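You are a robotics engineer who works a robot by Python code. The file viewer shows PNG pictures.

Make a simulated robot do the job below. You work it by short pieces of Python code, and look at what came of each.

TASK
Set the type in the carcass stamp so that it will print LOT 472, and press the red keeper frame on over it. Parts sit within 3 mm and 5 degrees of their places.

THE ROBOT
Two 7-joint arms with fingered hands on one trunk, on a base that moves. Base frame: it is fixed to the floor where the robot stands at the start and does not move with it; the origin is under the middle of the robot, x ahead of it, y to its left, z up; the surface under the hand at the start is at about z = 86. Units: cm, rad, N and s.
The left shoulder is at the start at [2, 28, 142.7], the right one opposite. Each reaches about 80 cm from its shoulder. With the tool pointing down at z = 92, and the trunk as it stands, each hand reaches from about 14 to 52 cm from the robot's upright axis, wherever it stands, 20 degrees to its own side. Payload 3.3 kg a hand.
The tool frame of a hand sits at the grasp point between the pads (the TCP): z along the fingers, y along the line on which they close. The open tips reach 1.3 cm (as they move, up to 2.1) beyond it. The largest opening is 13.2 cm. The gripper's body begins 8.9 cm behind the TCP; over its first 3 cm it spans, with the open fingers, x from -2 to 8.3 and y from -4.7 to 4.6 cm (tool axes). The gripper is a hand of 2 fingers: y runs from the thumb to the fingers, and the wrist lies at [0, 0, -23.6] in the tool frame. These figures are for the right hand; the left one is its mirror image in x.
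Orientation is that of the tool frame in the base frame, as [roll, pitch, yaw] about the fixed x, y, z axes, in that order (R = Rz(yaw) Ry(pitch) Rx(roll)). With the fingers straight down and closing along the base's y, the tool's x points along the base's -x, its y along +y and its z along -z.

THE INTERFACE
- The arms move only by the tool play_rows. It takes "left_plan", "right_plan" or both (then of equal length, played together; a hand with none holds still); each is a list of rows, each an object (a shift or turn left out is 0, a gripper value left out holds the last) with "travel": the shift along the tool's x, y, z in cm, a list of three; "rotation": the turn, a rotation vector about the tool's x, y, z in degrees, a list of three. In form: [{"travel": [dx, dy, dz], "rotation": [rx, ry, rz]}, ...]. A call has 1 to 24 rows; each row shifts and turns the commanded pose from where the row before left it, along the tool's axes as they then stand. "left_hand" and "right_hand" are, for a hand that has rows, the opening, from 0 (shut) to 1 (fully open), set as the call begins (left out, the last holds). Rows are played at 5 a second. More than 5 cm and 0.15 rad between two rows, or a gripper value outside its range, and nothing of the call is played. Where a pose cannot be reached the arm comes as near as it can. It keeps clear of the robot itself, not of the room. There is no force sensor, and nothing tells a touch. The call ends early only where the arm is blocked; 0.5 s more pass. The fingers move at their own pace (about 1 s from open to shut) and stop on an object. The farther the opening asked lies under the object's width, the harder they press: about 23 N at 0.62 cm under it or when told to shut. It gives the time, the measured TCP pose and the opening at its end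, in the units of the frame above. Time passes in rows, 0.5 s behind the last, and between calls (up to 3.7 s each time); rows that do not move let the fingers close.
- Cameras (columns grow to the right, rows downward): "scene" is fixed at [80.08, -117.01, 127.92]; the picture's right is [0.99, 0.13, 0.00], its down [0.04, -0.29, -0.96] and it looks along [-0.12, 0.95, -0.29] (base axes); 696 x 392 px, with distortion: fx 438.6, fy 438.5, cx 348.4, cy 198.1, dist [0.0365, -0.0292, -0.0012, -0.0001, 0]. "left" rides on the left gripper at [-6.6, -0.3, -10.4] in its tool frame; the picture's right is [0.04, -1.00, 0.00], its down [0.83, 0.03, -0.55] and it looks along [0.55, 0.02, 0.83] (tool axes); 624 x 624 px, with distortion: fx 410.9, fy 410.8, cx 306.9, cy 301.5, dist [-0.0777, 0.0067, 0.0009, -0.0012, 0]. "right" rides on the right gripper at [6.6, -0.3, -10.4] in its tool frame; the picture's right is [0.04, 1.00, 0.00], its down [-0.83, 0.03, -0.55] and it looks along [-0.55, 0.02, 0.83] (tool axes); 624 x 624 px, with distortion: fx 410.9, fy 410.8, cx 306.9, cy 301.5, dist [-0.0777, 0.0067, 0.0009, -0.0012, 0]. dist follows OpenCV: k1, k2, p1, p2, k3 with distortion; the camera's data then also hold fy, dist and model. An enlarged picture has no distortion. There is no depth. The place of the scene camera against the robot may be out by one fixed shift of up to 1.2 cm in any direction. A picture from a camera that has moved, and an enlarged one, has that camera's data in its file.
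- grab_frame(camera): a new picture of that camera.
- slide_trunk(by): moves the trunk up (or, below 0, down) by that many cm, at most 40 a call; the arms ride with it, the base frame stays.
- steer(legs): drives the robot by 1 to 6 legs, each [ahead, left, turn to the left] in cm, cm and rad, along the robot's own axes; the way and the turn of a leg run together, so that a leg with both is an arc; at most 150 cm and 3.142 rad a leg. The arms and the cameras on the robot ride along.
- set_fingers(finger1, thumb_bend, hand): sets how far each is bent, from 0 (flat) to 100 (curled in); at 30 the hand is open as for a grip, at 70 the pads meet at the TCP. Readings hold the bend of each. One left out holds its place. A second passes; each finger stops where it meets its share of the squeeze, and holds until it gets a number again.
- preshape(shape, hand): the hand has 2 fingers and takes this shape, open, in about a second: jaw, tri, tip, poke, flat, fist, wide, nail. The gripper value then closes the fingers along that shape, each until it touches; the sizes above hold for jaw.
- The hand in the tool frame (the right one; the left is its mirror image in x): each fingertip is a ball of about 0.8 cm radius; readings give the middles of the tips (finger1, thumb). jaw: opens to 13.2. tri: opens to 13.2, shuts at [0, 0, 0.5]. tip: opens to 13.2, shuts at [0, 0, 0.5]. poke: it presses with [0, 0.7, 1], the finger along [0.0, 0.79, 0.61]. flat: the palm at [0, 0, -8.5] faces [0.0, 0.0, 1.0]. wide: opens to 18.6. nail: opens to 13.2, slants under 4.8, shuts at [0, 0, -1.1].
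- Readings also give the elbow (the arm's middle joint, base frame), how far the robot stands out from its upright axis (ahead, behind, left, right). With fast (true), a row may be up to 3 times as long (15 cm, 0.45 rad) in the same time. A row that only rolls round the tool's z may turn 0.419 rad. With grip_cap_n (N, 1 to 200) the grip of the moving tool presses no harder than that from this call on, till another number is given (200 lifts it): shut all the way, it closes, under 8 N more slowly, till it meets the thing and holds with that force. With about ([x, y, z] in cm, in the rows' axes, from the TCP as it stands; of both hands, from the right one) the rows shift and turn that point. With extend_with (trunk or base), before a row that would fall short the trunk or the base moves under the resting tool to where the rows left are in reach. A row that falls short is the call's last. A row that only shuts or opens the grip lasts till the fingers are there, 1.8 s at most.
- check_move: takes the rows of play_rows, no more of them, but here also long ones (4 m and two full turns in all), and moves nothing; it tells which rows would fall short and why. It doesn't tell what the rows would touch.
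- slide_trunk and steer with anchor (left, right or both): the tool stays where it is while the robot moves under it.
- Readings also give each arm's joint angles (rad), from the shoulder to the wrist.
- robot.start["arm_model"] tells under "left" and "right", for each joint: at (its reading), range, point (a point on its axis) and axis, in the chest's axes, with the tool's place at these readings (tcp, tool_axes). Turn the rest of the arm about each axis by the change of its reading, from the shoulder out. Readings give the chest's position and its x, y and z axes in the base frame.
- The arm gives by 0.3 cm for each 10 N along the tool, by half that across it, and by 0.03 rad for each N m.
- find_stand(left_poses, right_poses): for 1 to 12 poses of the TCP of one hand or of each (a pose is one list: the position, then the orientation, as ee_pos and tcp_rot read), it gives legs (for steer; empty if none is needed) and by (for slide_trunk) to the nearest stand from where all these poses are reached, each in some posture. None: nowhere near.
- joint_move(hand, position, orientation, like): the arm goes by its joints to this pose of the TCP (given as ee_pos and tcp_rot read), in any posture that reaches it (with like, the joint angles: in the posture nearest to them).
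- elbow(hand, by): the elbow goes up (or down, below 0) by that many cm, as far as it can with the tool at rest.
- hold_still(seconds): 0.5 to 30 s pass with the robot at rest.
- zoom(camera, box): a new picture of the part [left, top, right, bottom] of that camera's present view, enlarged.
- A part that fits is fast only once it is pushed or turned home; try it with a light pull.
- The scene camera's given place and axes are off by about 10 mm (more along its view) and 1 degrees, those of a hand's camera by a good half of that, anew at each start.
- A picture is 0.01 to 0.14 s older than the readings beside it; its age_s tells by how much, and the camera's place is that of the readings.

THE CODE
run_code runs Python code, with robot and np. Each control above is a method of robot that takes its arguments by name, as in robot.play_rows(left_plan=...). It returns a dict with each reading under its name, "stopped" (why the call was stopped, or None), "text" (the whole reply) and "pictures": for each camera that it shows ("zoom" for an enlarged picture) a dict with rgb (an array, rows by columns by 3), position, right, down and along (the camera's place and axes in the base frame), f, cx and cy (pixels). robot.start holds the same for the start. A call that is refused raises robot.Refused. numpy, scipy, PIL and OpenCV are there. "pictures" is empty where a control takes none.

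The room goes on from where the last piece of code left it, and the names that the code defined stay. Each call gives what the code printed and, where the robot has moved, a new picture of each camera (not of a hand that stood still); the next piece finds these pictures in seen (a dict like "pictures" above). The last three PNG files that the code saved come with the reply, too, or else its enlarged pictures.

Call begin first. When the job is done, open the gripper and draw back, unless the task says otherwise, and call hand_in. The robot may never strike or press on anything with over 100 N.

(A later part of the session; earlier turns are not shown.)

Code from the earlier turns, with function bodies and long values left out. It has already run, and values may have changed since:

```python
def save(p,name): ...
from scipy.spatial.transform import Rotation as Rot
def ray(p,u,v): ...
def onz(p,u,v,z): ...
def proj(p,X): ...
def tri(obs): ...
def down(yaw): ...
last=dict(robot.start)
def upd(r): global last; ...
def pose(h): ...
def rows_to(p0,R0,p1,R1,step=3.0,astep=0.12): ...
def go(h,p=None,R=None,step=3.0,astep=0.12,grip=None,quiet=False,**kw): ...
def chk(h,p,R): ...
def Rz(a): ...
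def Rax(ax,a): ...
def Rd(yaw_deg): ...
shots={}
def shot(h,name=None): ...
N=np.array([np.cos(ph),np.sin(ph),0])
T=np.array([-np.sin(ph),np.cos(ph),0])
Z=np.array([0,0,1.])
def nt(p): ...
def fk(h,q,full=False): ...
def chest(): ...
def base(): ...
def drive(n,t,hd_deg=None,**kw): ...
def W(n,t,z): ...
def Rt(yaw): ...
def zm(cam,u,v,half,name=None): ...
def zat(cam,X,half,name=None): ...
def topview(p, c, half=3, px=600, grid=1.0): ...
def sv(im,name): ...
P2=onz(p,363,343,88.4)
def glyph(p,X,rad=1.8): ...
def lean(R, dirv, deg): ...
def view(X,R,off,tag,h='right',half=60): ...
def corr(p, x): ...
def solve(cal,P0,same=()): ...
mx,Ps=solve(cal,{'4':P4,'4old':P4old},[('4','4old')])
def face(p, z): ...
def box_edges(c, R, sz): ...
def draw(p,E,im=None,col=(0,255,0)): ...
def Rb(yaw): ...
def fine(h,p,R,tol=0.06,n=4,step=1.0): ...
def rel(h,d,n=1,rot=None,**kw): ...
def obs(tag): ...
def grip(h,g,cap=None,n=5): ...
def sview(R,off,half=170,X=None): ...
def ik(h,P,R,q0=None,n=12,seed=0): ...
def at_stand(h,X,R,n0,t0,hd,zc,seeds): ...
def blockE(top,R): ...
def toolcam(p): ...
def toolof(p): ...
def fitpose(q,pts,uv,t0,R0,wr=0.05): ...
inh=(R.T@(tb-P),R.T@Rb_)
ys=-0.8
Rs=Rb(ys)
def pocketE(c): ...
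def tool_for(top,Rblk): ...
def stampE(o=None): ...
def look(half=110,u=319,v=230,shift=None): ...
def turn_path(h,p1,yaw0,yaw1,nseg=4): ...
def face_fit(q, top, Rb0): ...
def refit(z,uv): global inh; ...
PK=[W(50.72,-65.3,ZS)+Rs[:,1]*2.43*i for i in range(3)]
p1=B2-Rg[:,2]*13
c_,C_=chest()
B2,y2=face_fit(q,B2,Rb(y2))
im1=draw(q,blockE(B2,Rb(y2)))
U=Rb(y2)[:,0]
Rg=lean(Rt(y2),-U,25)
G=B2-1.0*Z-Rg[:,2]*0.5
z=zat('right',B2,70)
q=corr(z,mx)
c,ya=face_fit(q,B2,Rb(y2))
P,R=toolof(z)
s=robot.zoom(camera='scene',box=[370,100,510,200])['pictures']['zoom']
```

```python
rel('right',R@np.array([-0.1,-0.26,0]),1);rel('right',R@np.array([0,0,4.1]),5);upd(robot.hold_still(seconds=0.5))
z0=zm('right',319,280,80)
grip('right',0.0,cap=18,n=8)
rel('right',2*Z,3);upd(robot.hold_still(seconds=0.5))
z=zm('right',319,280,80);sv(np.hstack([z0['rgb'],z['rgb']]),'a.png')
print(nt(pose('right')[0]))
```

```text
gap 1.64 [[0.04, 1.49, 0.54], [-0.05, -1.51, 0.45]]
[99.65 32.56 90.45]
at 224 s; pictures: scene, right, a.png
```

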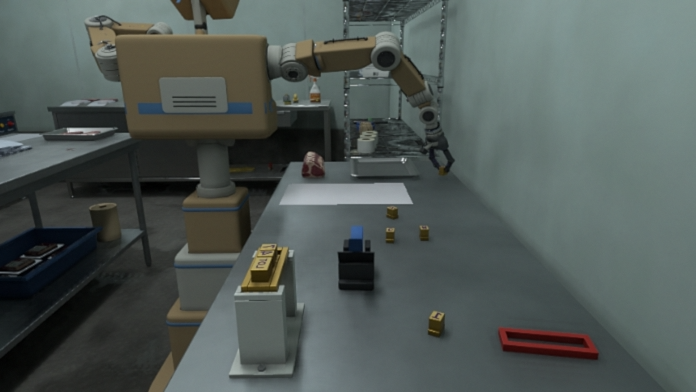

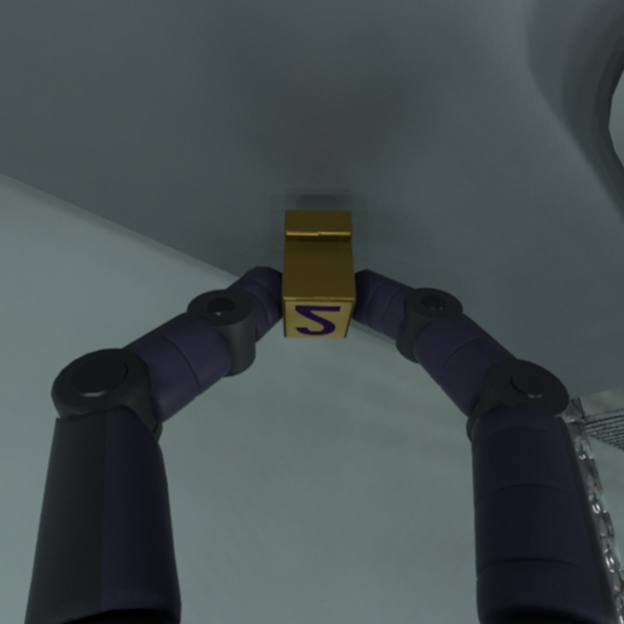

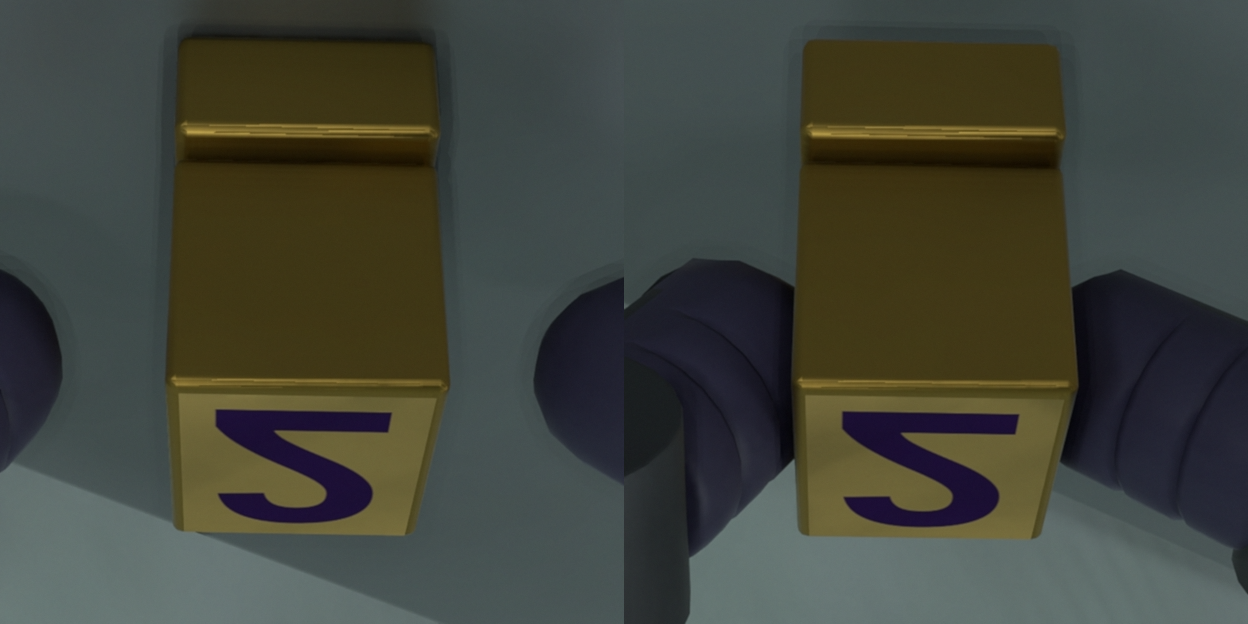

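```python
D=-8.5*N-14*T
rel('right',D,8);rel('right',-1.6*Z,3);rel('right',-0.45*Z,3);upd(robot.hold_still(seconds=0.5));print(nt(pose('right')[0]))
grip('right',0.33,n=5)
rel('right',-R[:,2]*3+Z*5,5)
B2=c+D;y2=ya;Rg=Rt(y2-90)
t=chk('right',B2+Z*6,Rg);print(t)
if t.startswith('every'):
    go('right',B2+Z*6,Rg);upd(robot.hold_still(seconds=0.5))
    z=zat('right',B2,70);q=corr(z,mx);B2,y2=face_fit(q,B2,Rb(y2));im1=draw(q,blockE(B2,Rb(y2)));Rg=Rt(y2-90)
    go('right',B2+Z*3,Rg,step=1);upd(robot.hold_still(seconds=1))
    z=zat('right',B2,70);q=corr(z,mx);c,ya=face_fit(q,B2,Rb(y2));sv(np.hstack([im1,draw(q,blockE(c,Rb(ya)))]),'a.png')
    P,R=toolof(z);print('block in tool',R.T@(c-P), 'yaw diff',np.degrees(Rot.from_matrix(Rt(ya-90)@R.T).as_rotvec()),last['right_joint angles'])
```

```text
[91.15 18.61 88.39]
gap 4.35 [[-0.04, 2.96, 0.41], [-0.04, -3.01, 0.54]]
every row is in reach
right fingertips at the last pose, as now bent (base frame): [[90.0, 32.7, 94.6], [85.9, 28.5, 94.5]]
right at [87.94 30.56 94.96] err [-0.03  0.06 -0.08] ang 0.37 gap 4.35
face [91.08 18.39 89.04] size 2.22 1.81 yaw 38.2
right at [87.85 30.38 92.12] err [0.01 0.1  0.08] ang 0.24 gap 4.35
face [91.15 18.32 89.04] size 2.24 1.82 yaw 38.2
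block in tool [-0.16 -0.    3.19] yaw diff [-0.2   0.1   0.05] [0.735, 2.016, -1.798, 1.396, -0.585, 0.473, 2.07]
at 238 s; pictures: scene, right, a.png
```

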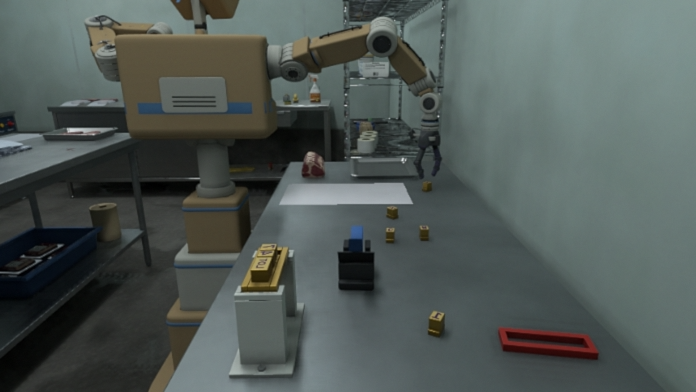

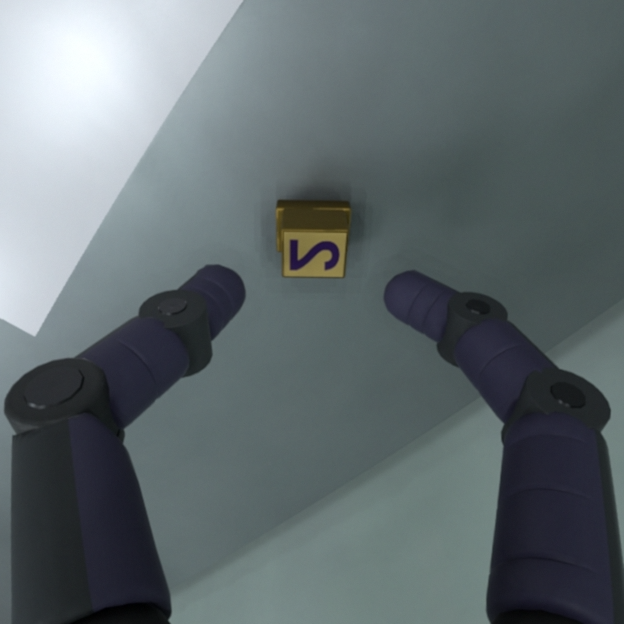

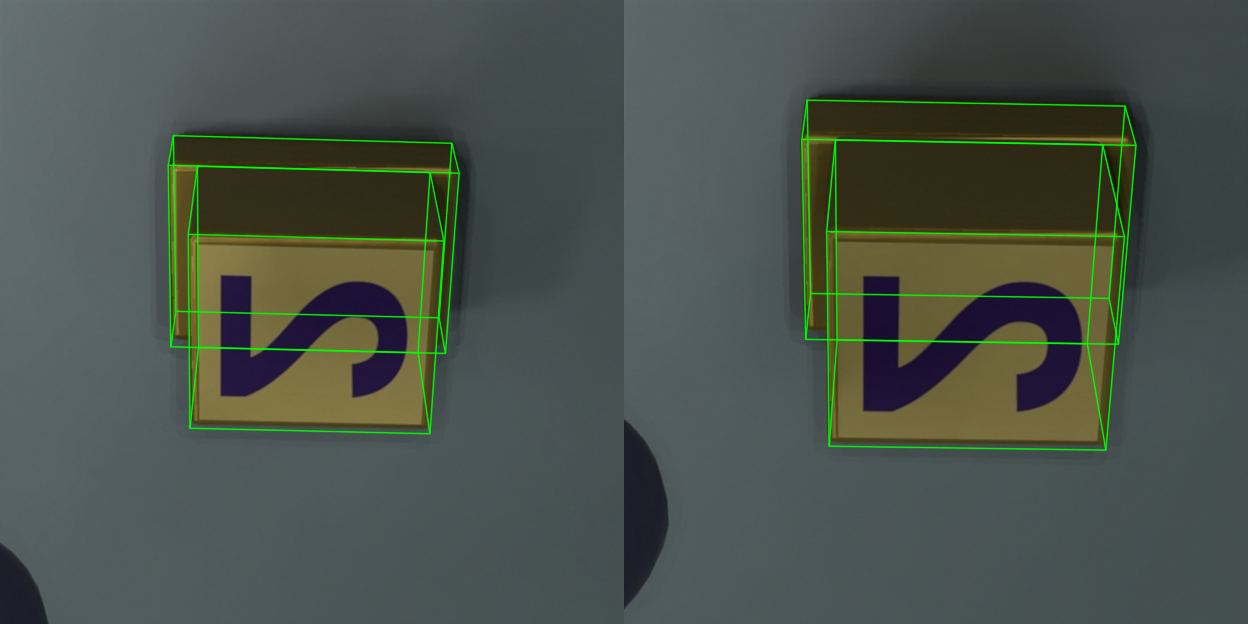

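```python
rel('right',R@np.array([-0.08,0,0])-3.5*Z,5);upd(robot.hold_still(seconds=0.5))
grip('right',0.0,cap=18,n=8)
rel('right',4*Z,4);upd(robot.hold_still(seconds=0.5))
z=zm('right',319,287,60);P,R=toolof(z);sv(np.hstack([z['rgb'],draw(corr(z,mx),blockE(P+R@inh[0],R@inh[1]))]),'a.png')
```

```text
gap 2.01 [[0.0, 1.72, 0.45], [0.03, -1.82, 0.41]]
at 244 s; pictures: scene, right, a.png
```

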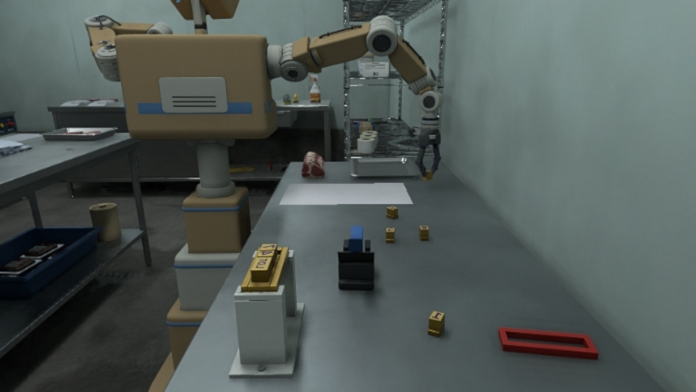

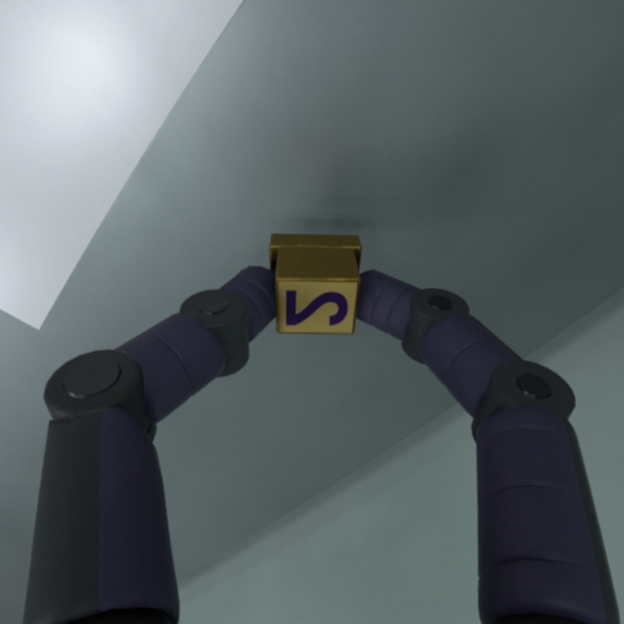

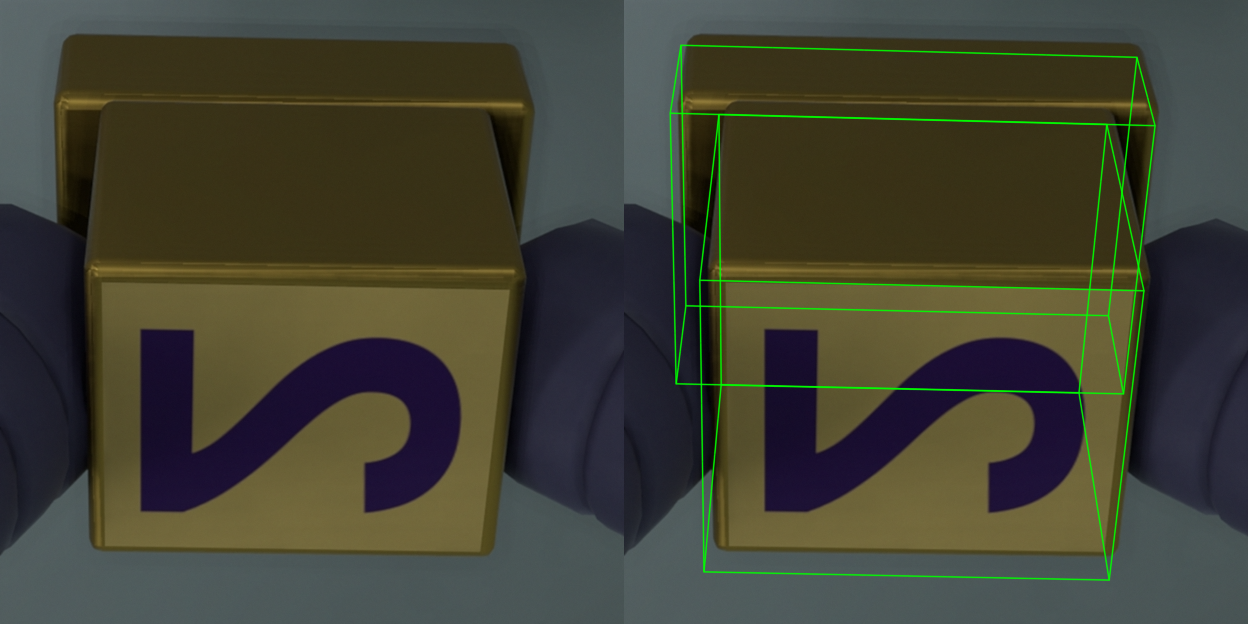

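```python
go('right',W(85,20,102),Rt(-45))
go('right',W(72,33,106),Rt(-35))
upd(robot.slide_trunk(by=11))
drive(7,18)
drive(7,-25,7.6+35)
print(nt(pose('right')[0]),last['right_joint angles'])
t=chk('right',PK[2]+Z*7.5,Rt(-90+ys));print(t)
if t.startswith('every'):
    go('right',PK[2]+Z*7.5,Rt(-90+ys));upd(robot.hold_still(seconds=1))
    z=zm('right',319,287,60);P,R=toolof(z);sv(np.hstack([z['rgb'],draw(corr(z,mx),blockE(P+R@inh[0],R@inh[1]))]),'a.png');print(last['right_joint angles'])
```

```text
right at [ 81.69  31.09 102.04] err [0.08 0.02 0.04] ang 0.44 gap 2.01
right at [ 66.98  42.13 106.01] err [-0.02 -0.1   0.01] ang 0.48 gap 2.01
base n,t [ 7.9  18.25] hd 97.34552939272687
base n,t [  6.61 -25.69] hd 42.055102162602424
[ 49.21 -60.91 116.96] [0.545, 2.258, -0.777, 2.288, -1.087, 0.353, 2.56]
every row is in reach
right fingertips at the last pose, as now bent (base frame): [[60.0, -52.9, 106.2], [56.7, -53.3, 106.2]]
right at [ 58.47 -52.92 106.65] err [0.13 0.27 0.05] ang 0.41 gap 2.06
[0.449, 1.97, -0.96, 2.169, -0.984, 0.045, 2.532]
at 258 s; pictures: scene, right, left, a.png
```

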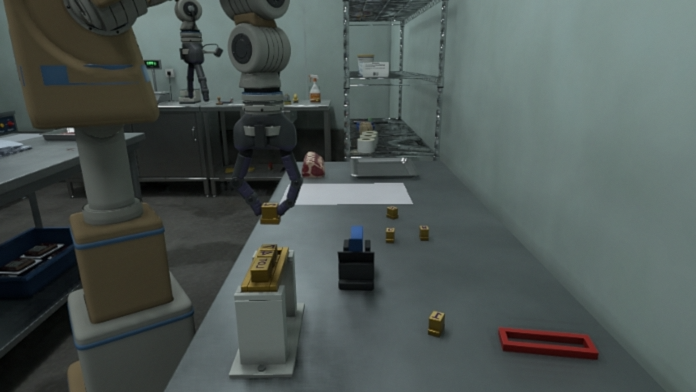

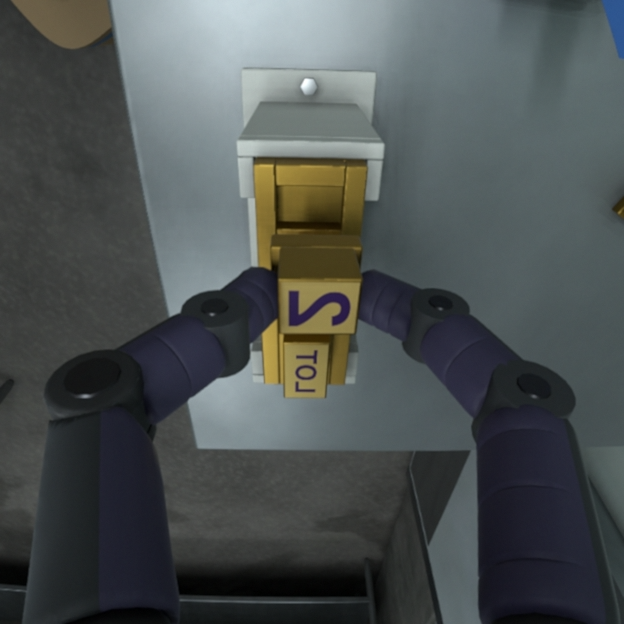

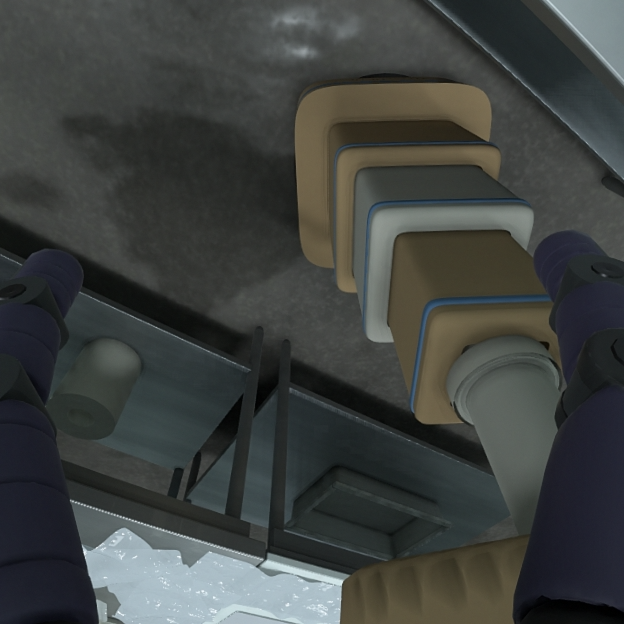

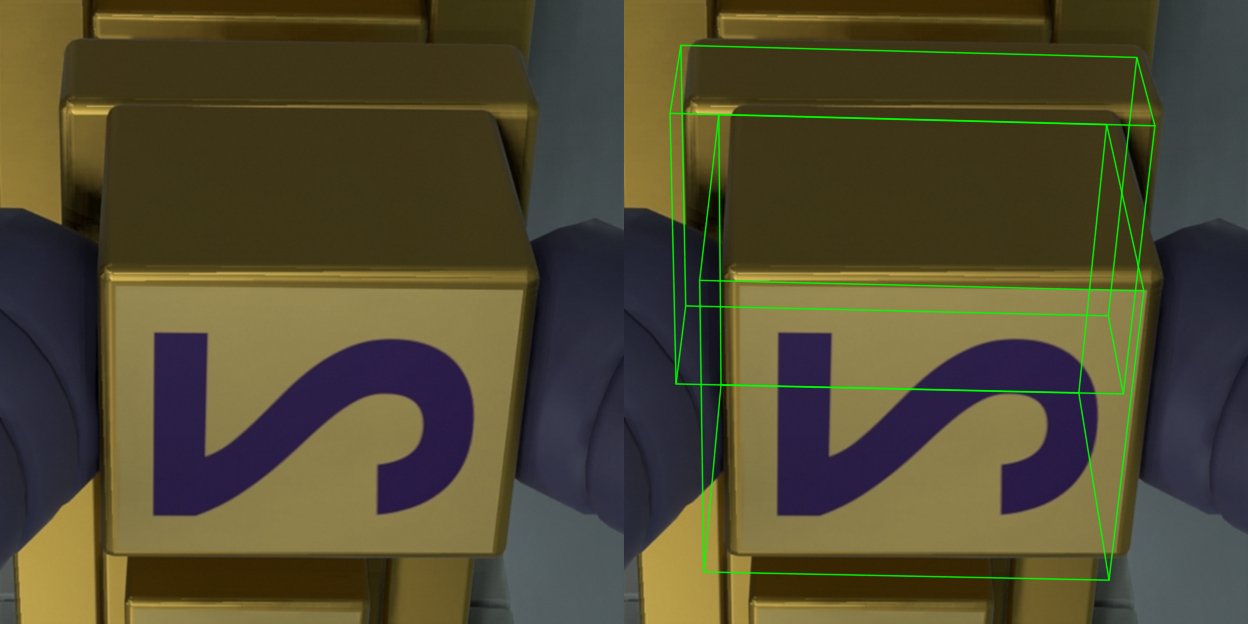

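```python
refit(z,[(99,266),(541,270),(507,558),(104,557),(58,100),(540,105),(65,37),(521,44)])
Pt,Rt_=tool_for(PK[2]+Z*5.6+T*0.15,Rs)
go('right',Pt,Rt_,step=1);upd(robot.hold_still(seconds=1))
z,s=look(90,316,230)
```

```text
res px [ 0. -1. -0. -2. -1.  1. -1.  1.  1.  2.  1.  2.  1. -1. -2. -3.]
[-0.02  0.05 -0.42] [ 1.33 -0.49  0.16]
right at [ 58.14 -53.22 104.36] err [-0.13 -0.19  0.08] ang 0.42 gap 2.06
block bottom by reading [ 50.69 -60.42 101.74]
at 260 s; pictures: scene, right, a.png, b.png
```

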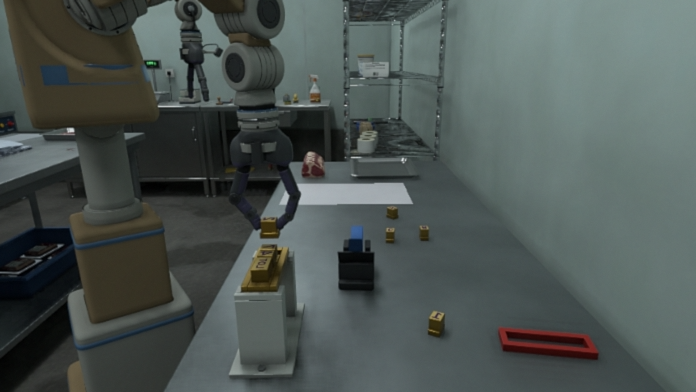

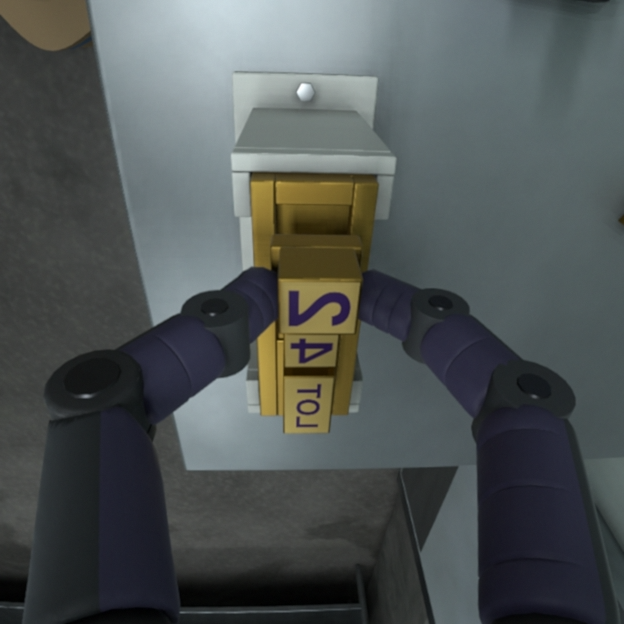

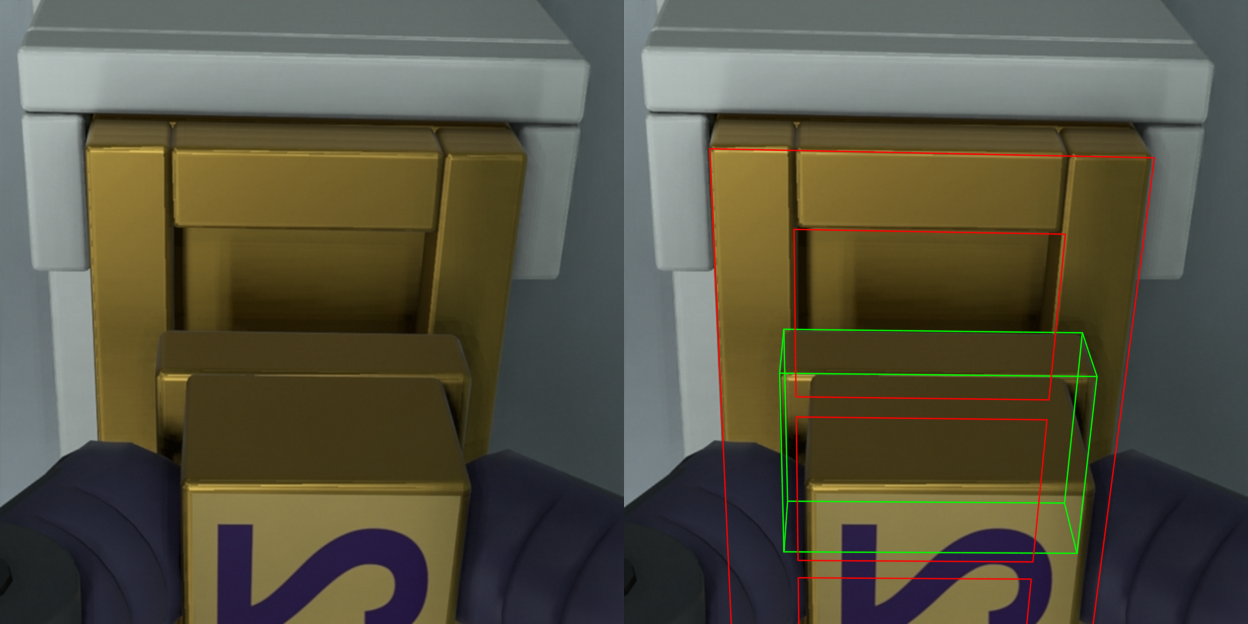

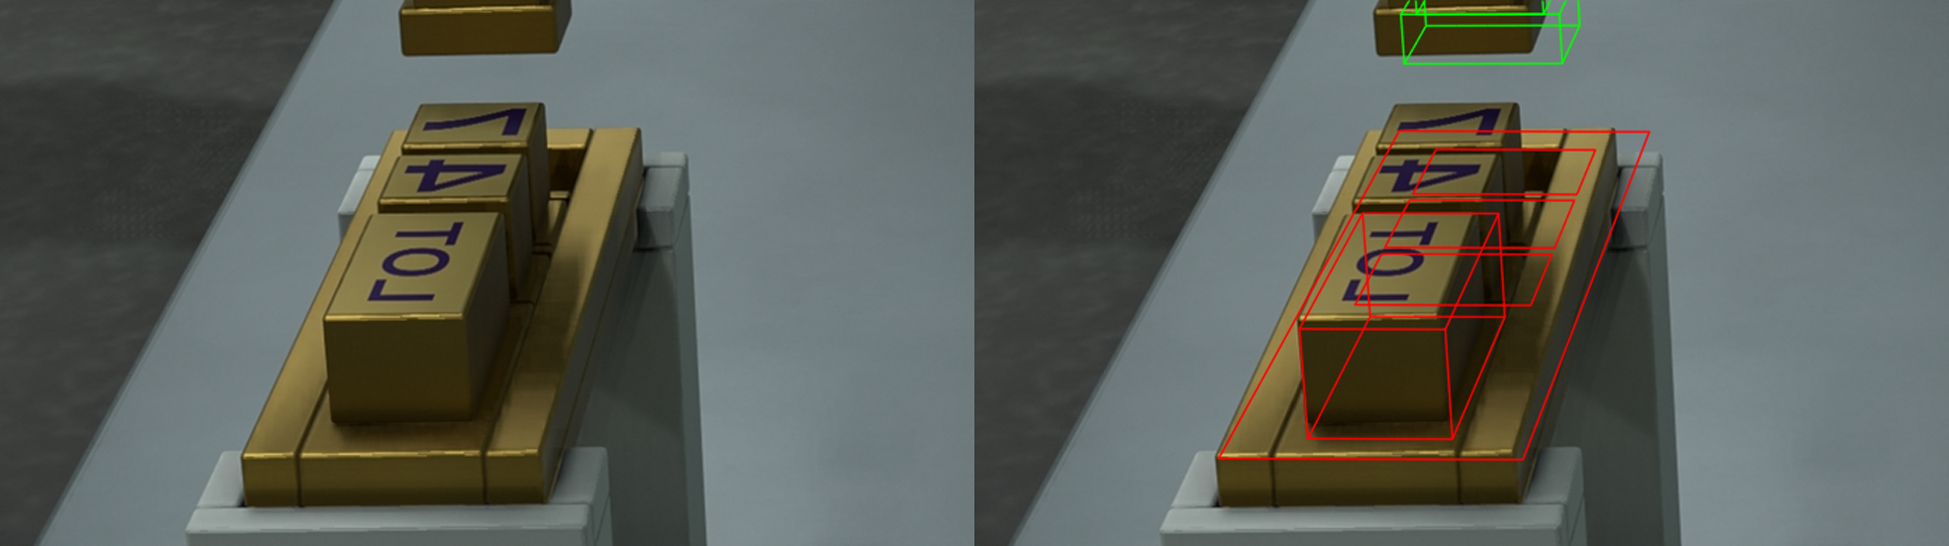

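```python
rel('right',-2.4*Z+0.03*N,6);upd(robot.hold_still(seconds=1))
z,s=look(70,316,250)
```

```text
block bottom by reading [ 50.56 -60.37  99.28]
at 263 s; pictures: scene, right, a.png, b.png
```

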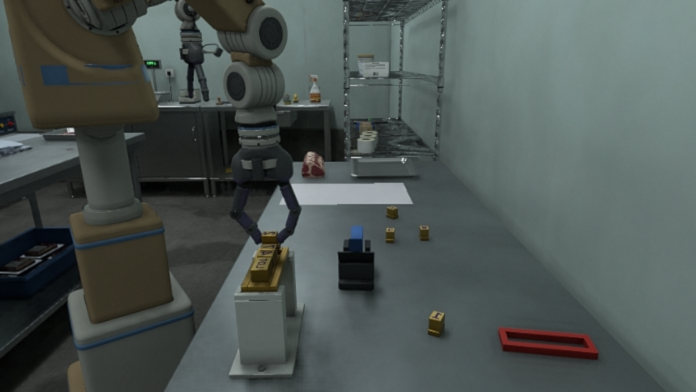

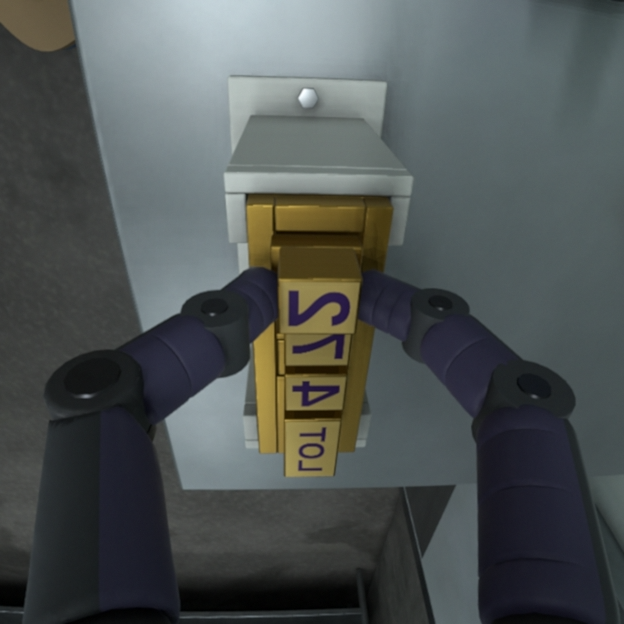

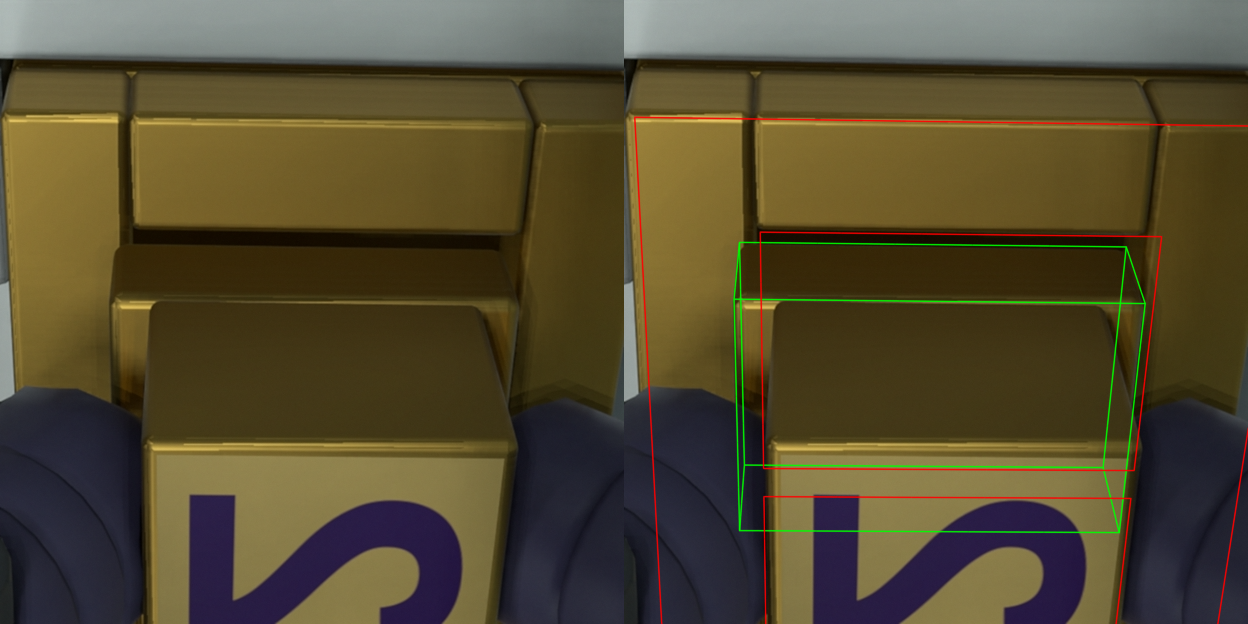

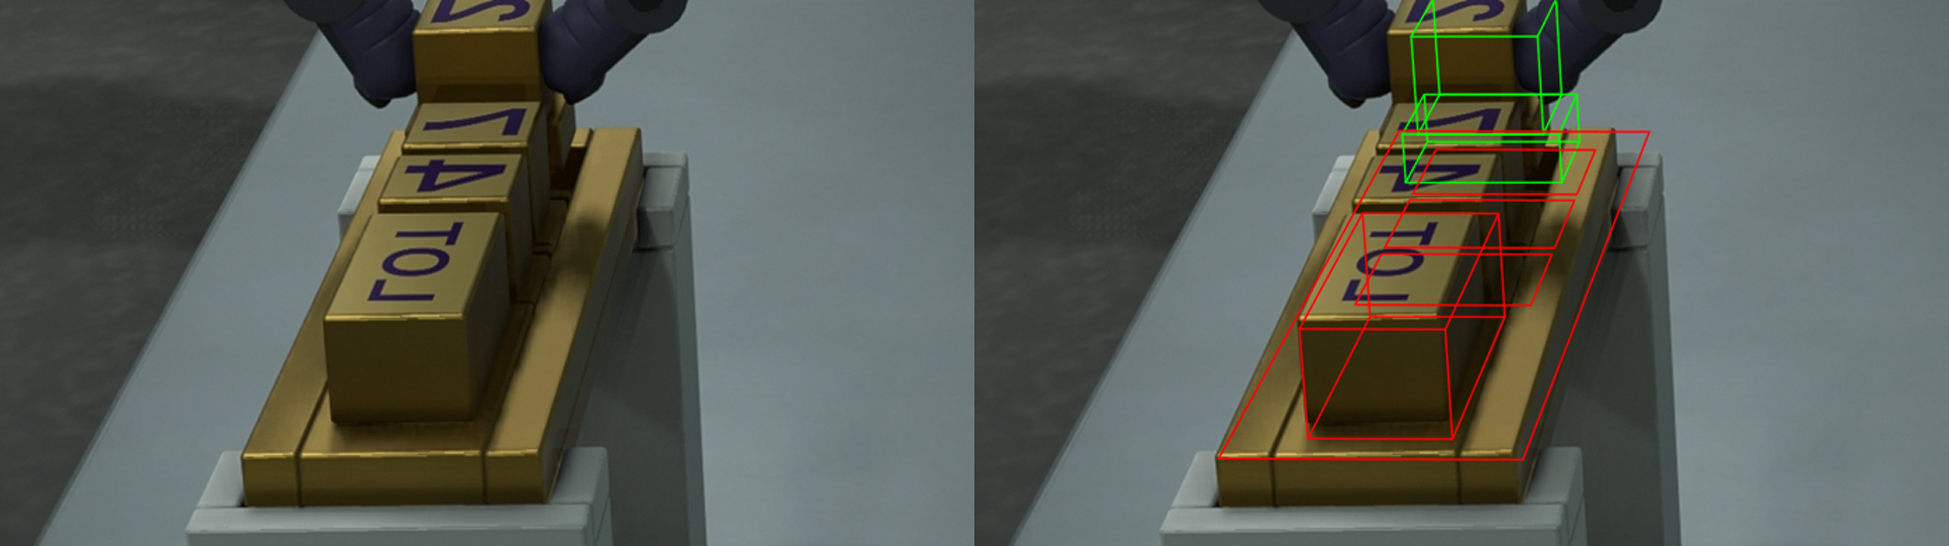

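```python
rel('right',0.14*N-0.08*T);rel('right',-0.2*Z,2);upd(robot.hold_still(seconds=1))
z=zm('right',316,250,70);save(z,'a.png')
```

```text
at 265 s; pictures: scene, a.png
```

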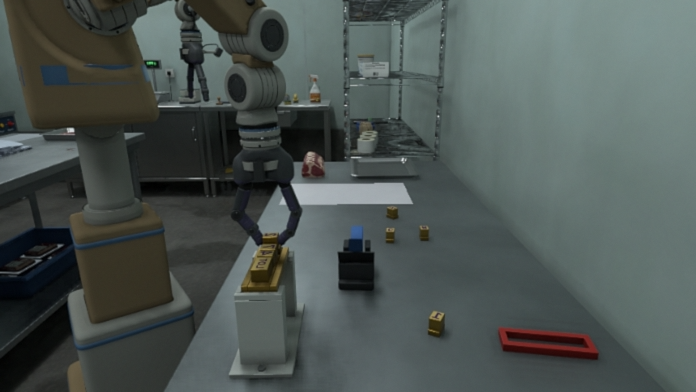

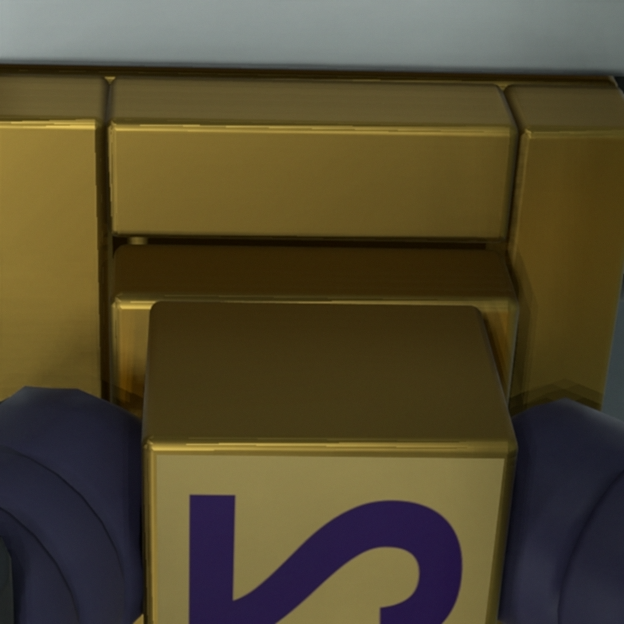

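```python
rel('right',-0.06*T);upd(robot.hold_still(seconds=0.5));z0=zm('right',316,250,70)
rel('right',-0.45*Z,3);upd(robot.hold_still(seconds=0.5))
z,s=look(70,316,250)
sv(np.hstack([z0['rgb'],z['rgb']]),'a.png')
```

```text
block bottom by reading [ 50.71 -60.43  98.73]
at 267 s; pictures: scene, right, b.png, a.png
```

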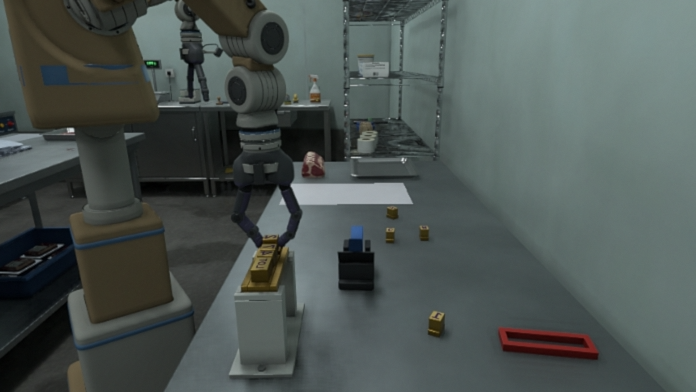

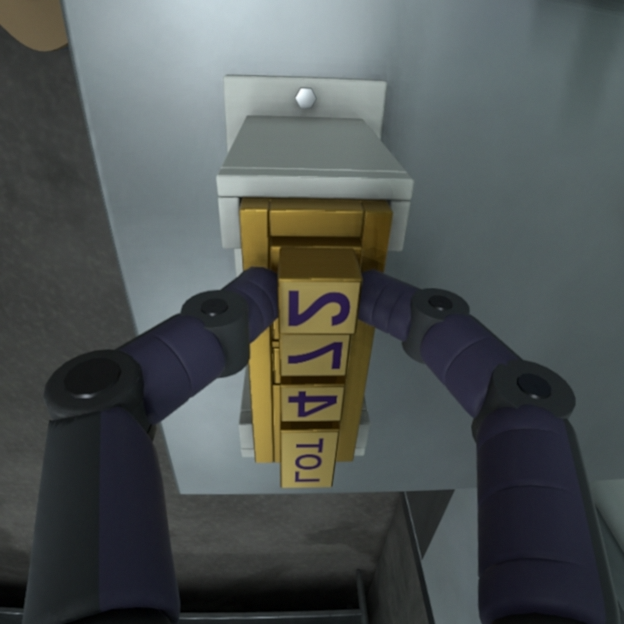

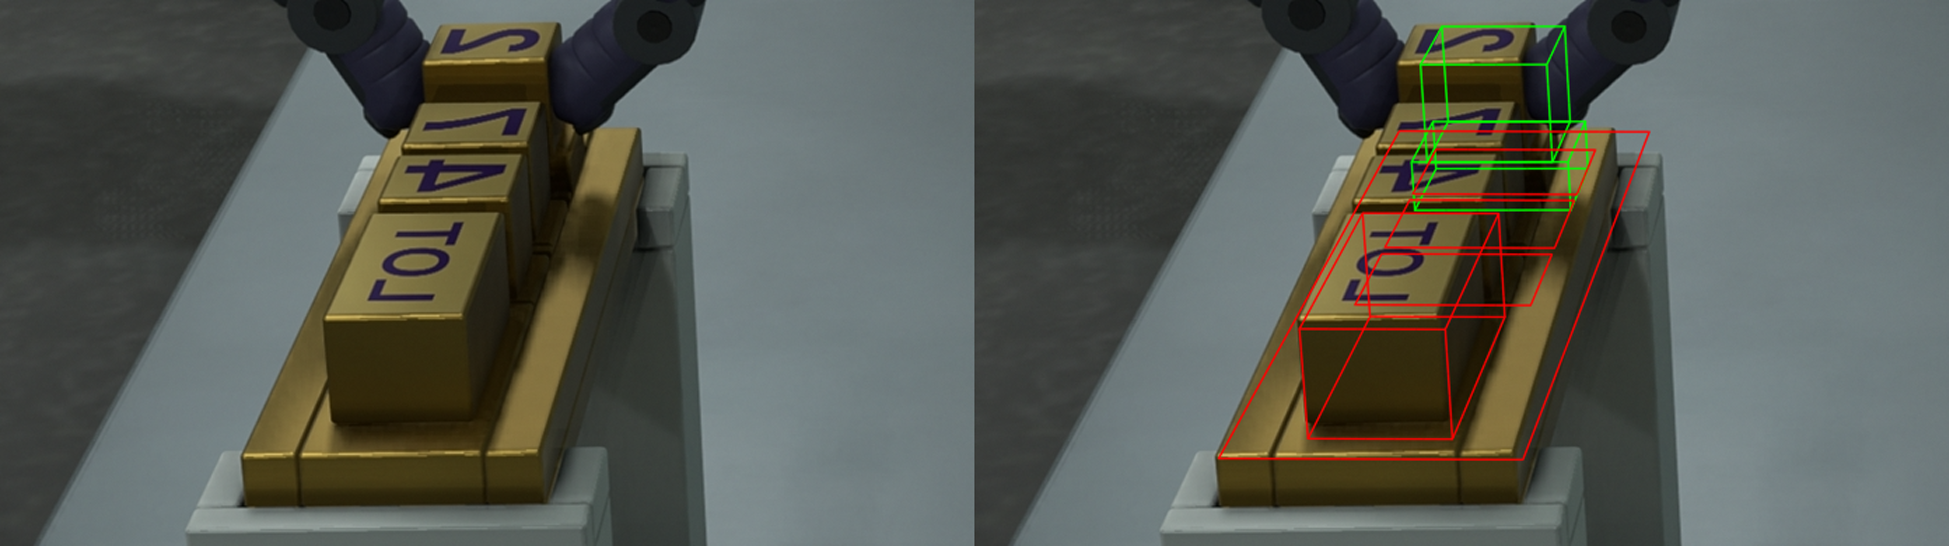

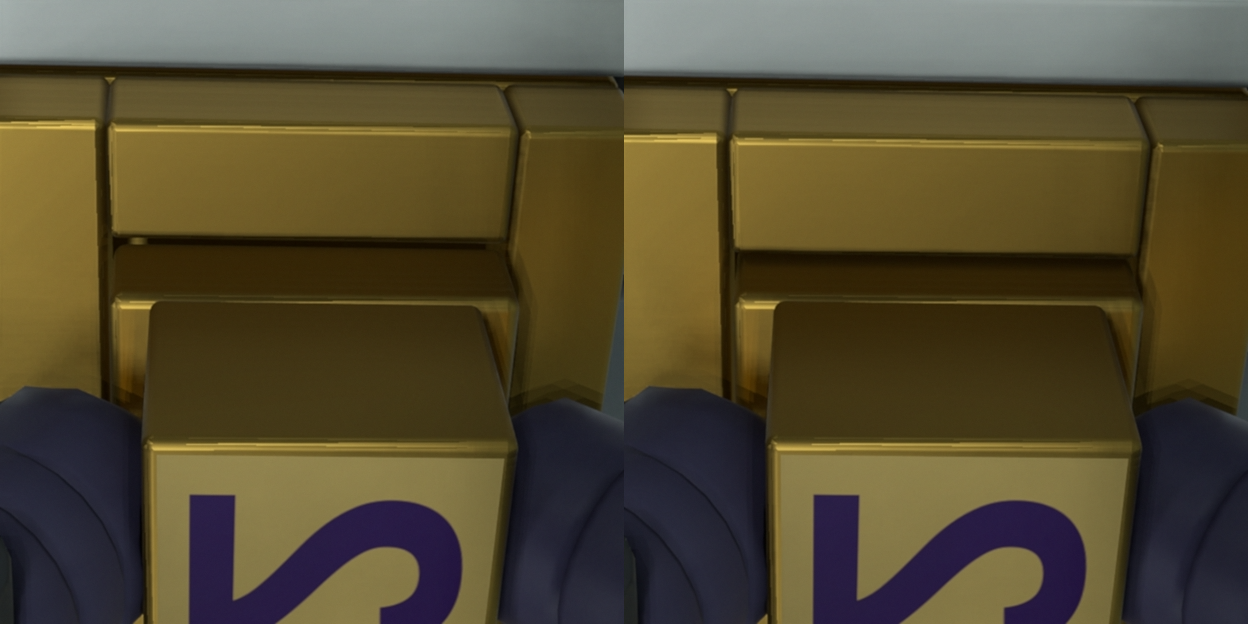

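```python
rel('right',-0.4*Z,3);upd(robot.hold_still(seconds=0.5));z0=zm('right',316,250,70)
rel('right',-0.4*Z,3);upd(robot.hold_still(seconds=0.5))
z,s=look(70,316,250)
sv(np.hstack([z0['rgb'],z['rgb']]),'a.png')
```

```text
block bottom by reading [ 50.83 -60.42  98.03]
at 269 s; pictures: scene, right, b.png, a.png
```

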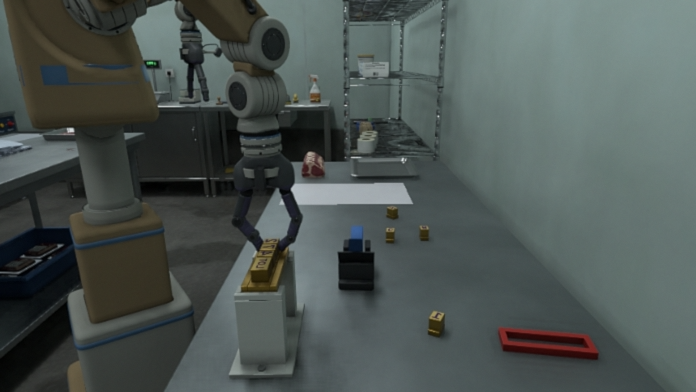

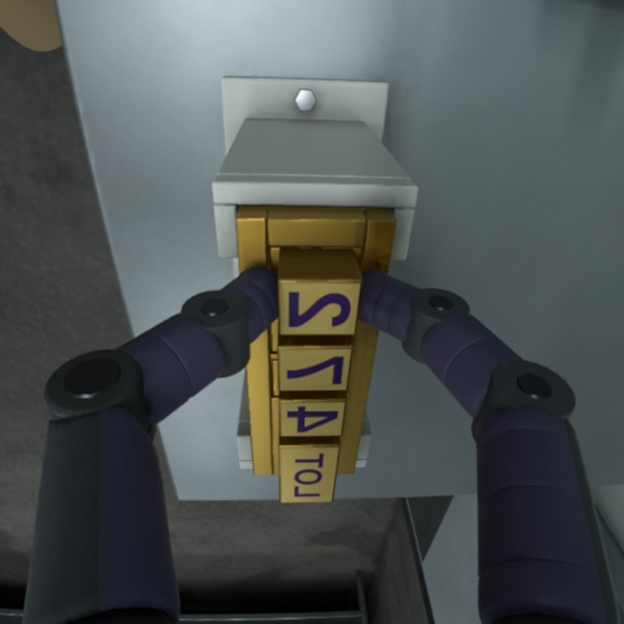

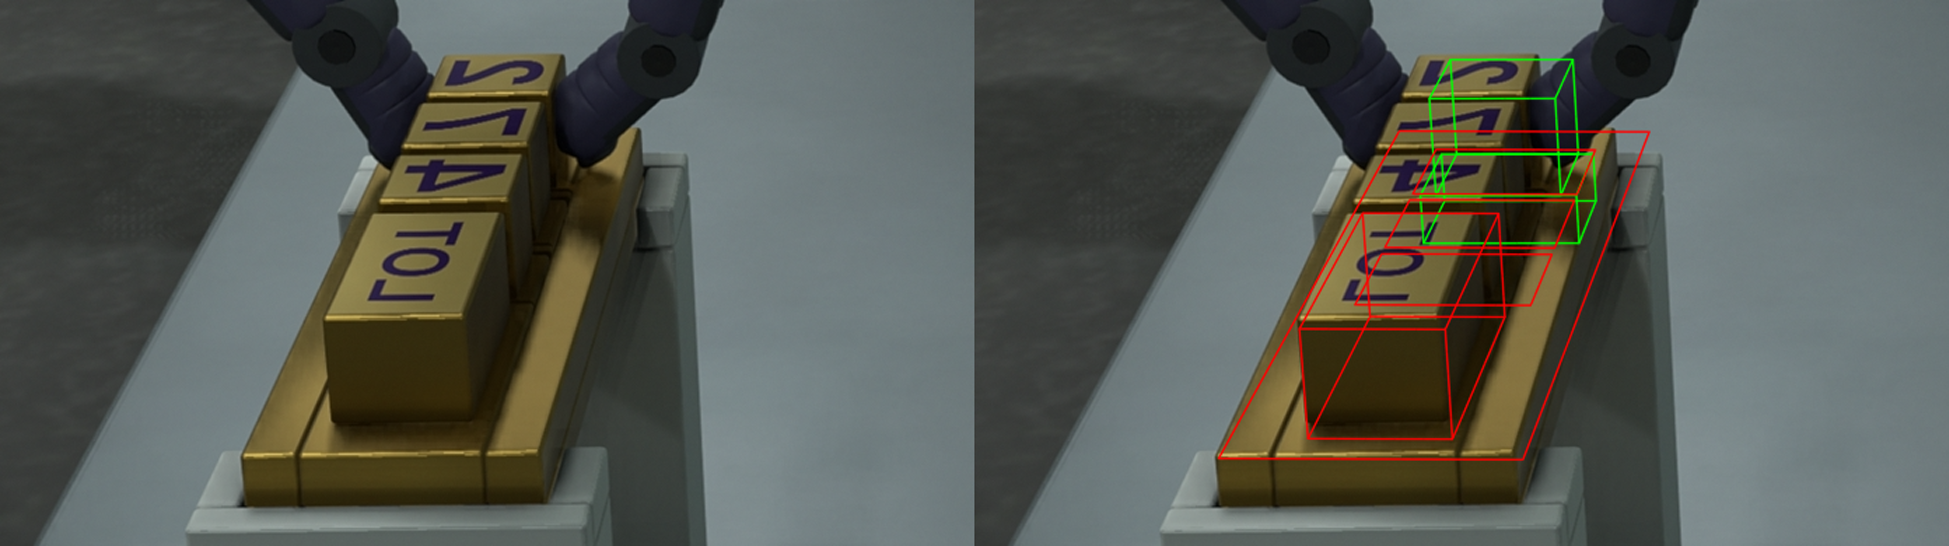

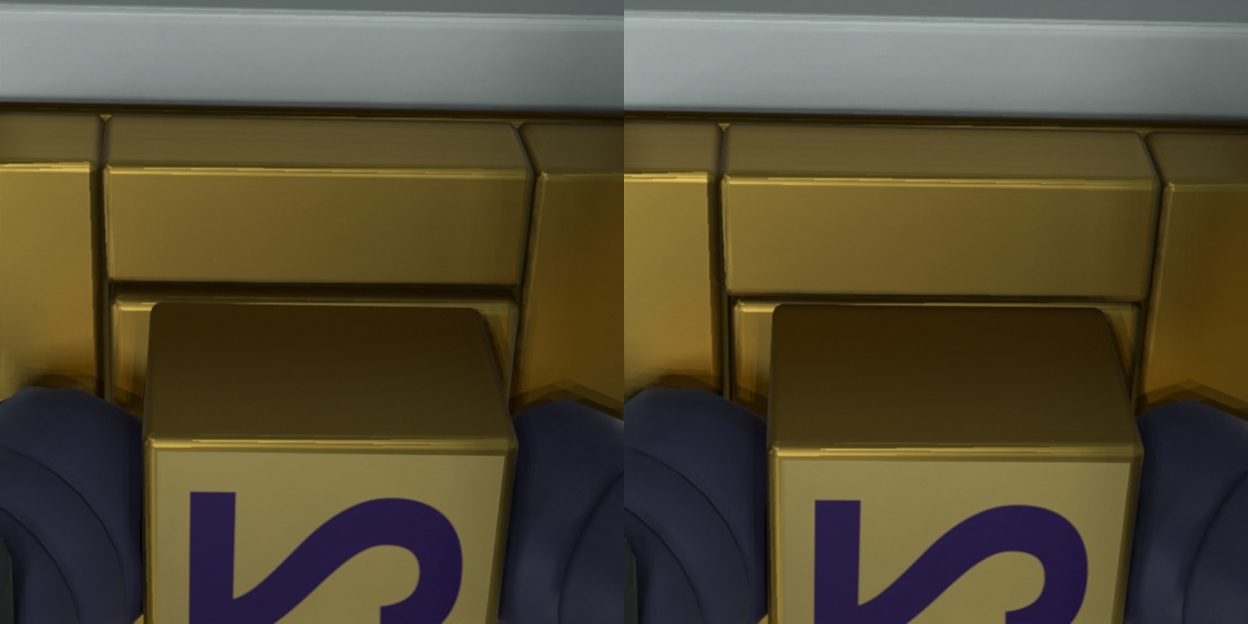

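```python
grip('right',0.33,n=5)
rel('right',6*Z,6)
SC=PK[0]+2*Z
sviews=[]
a=sview(Rt(-90+ys),(0,0,9),170)
b=sview(Rt(ys),(1,0,11),190)
ta=topview(corr(a,mx),SC,8,px=960);tb=topview(corr(b,mx),SC,8,px=960)
sv(np.vstack([ta[:40],ta[260:700],tb[260:700]]),'a.png')
sv(np.ascontiguousarray(topview(corr(b,mx),SC,8,px=640,grid=None)[200:440,::-1]),'b.png')
```

```text
gap 4.44 [[0.1, 3.0, 0.52], [-0.03, -3.13, 0.5]]
right at [ 59.08 -58.08 110.02] err [ 0.17 -0.06 -0.08] ang 0.54 gap 4.44
[ 0.49  2.15 -1.07  2.1  -0.89  0.21  2.36]
right at [ 59.79 -57.85 112.19] err [-0.11  0.05  0.09] ang 0.32 gap 4.44
[ 0.34  2.22 -0.97  2.09 -0.81  0.29  0.81]
at 278 s; pictures: scene, right, a.png, b.png
```

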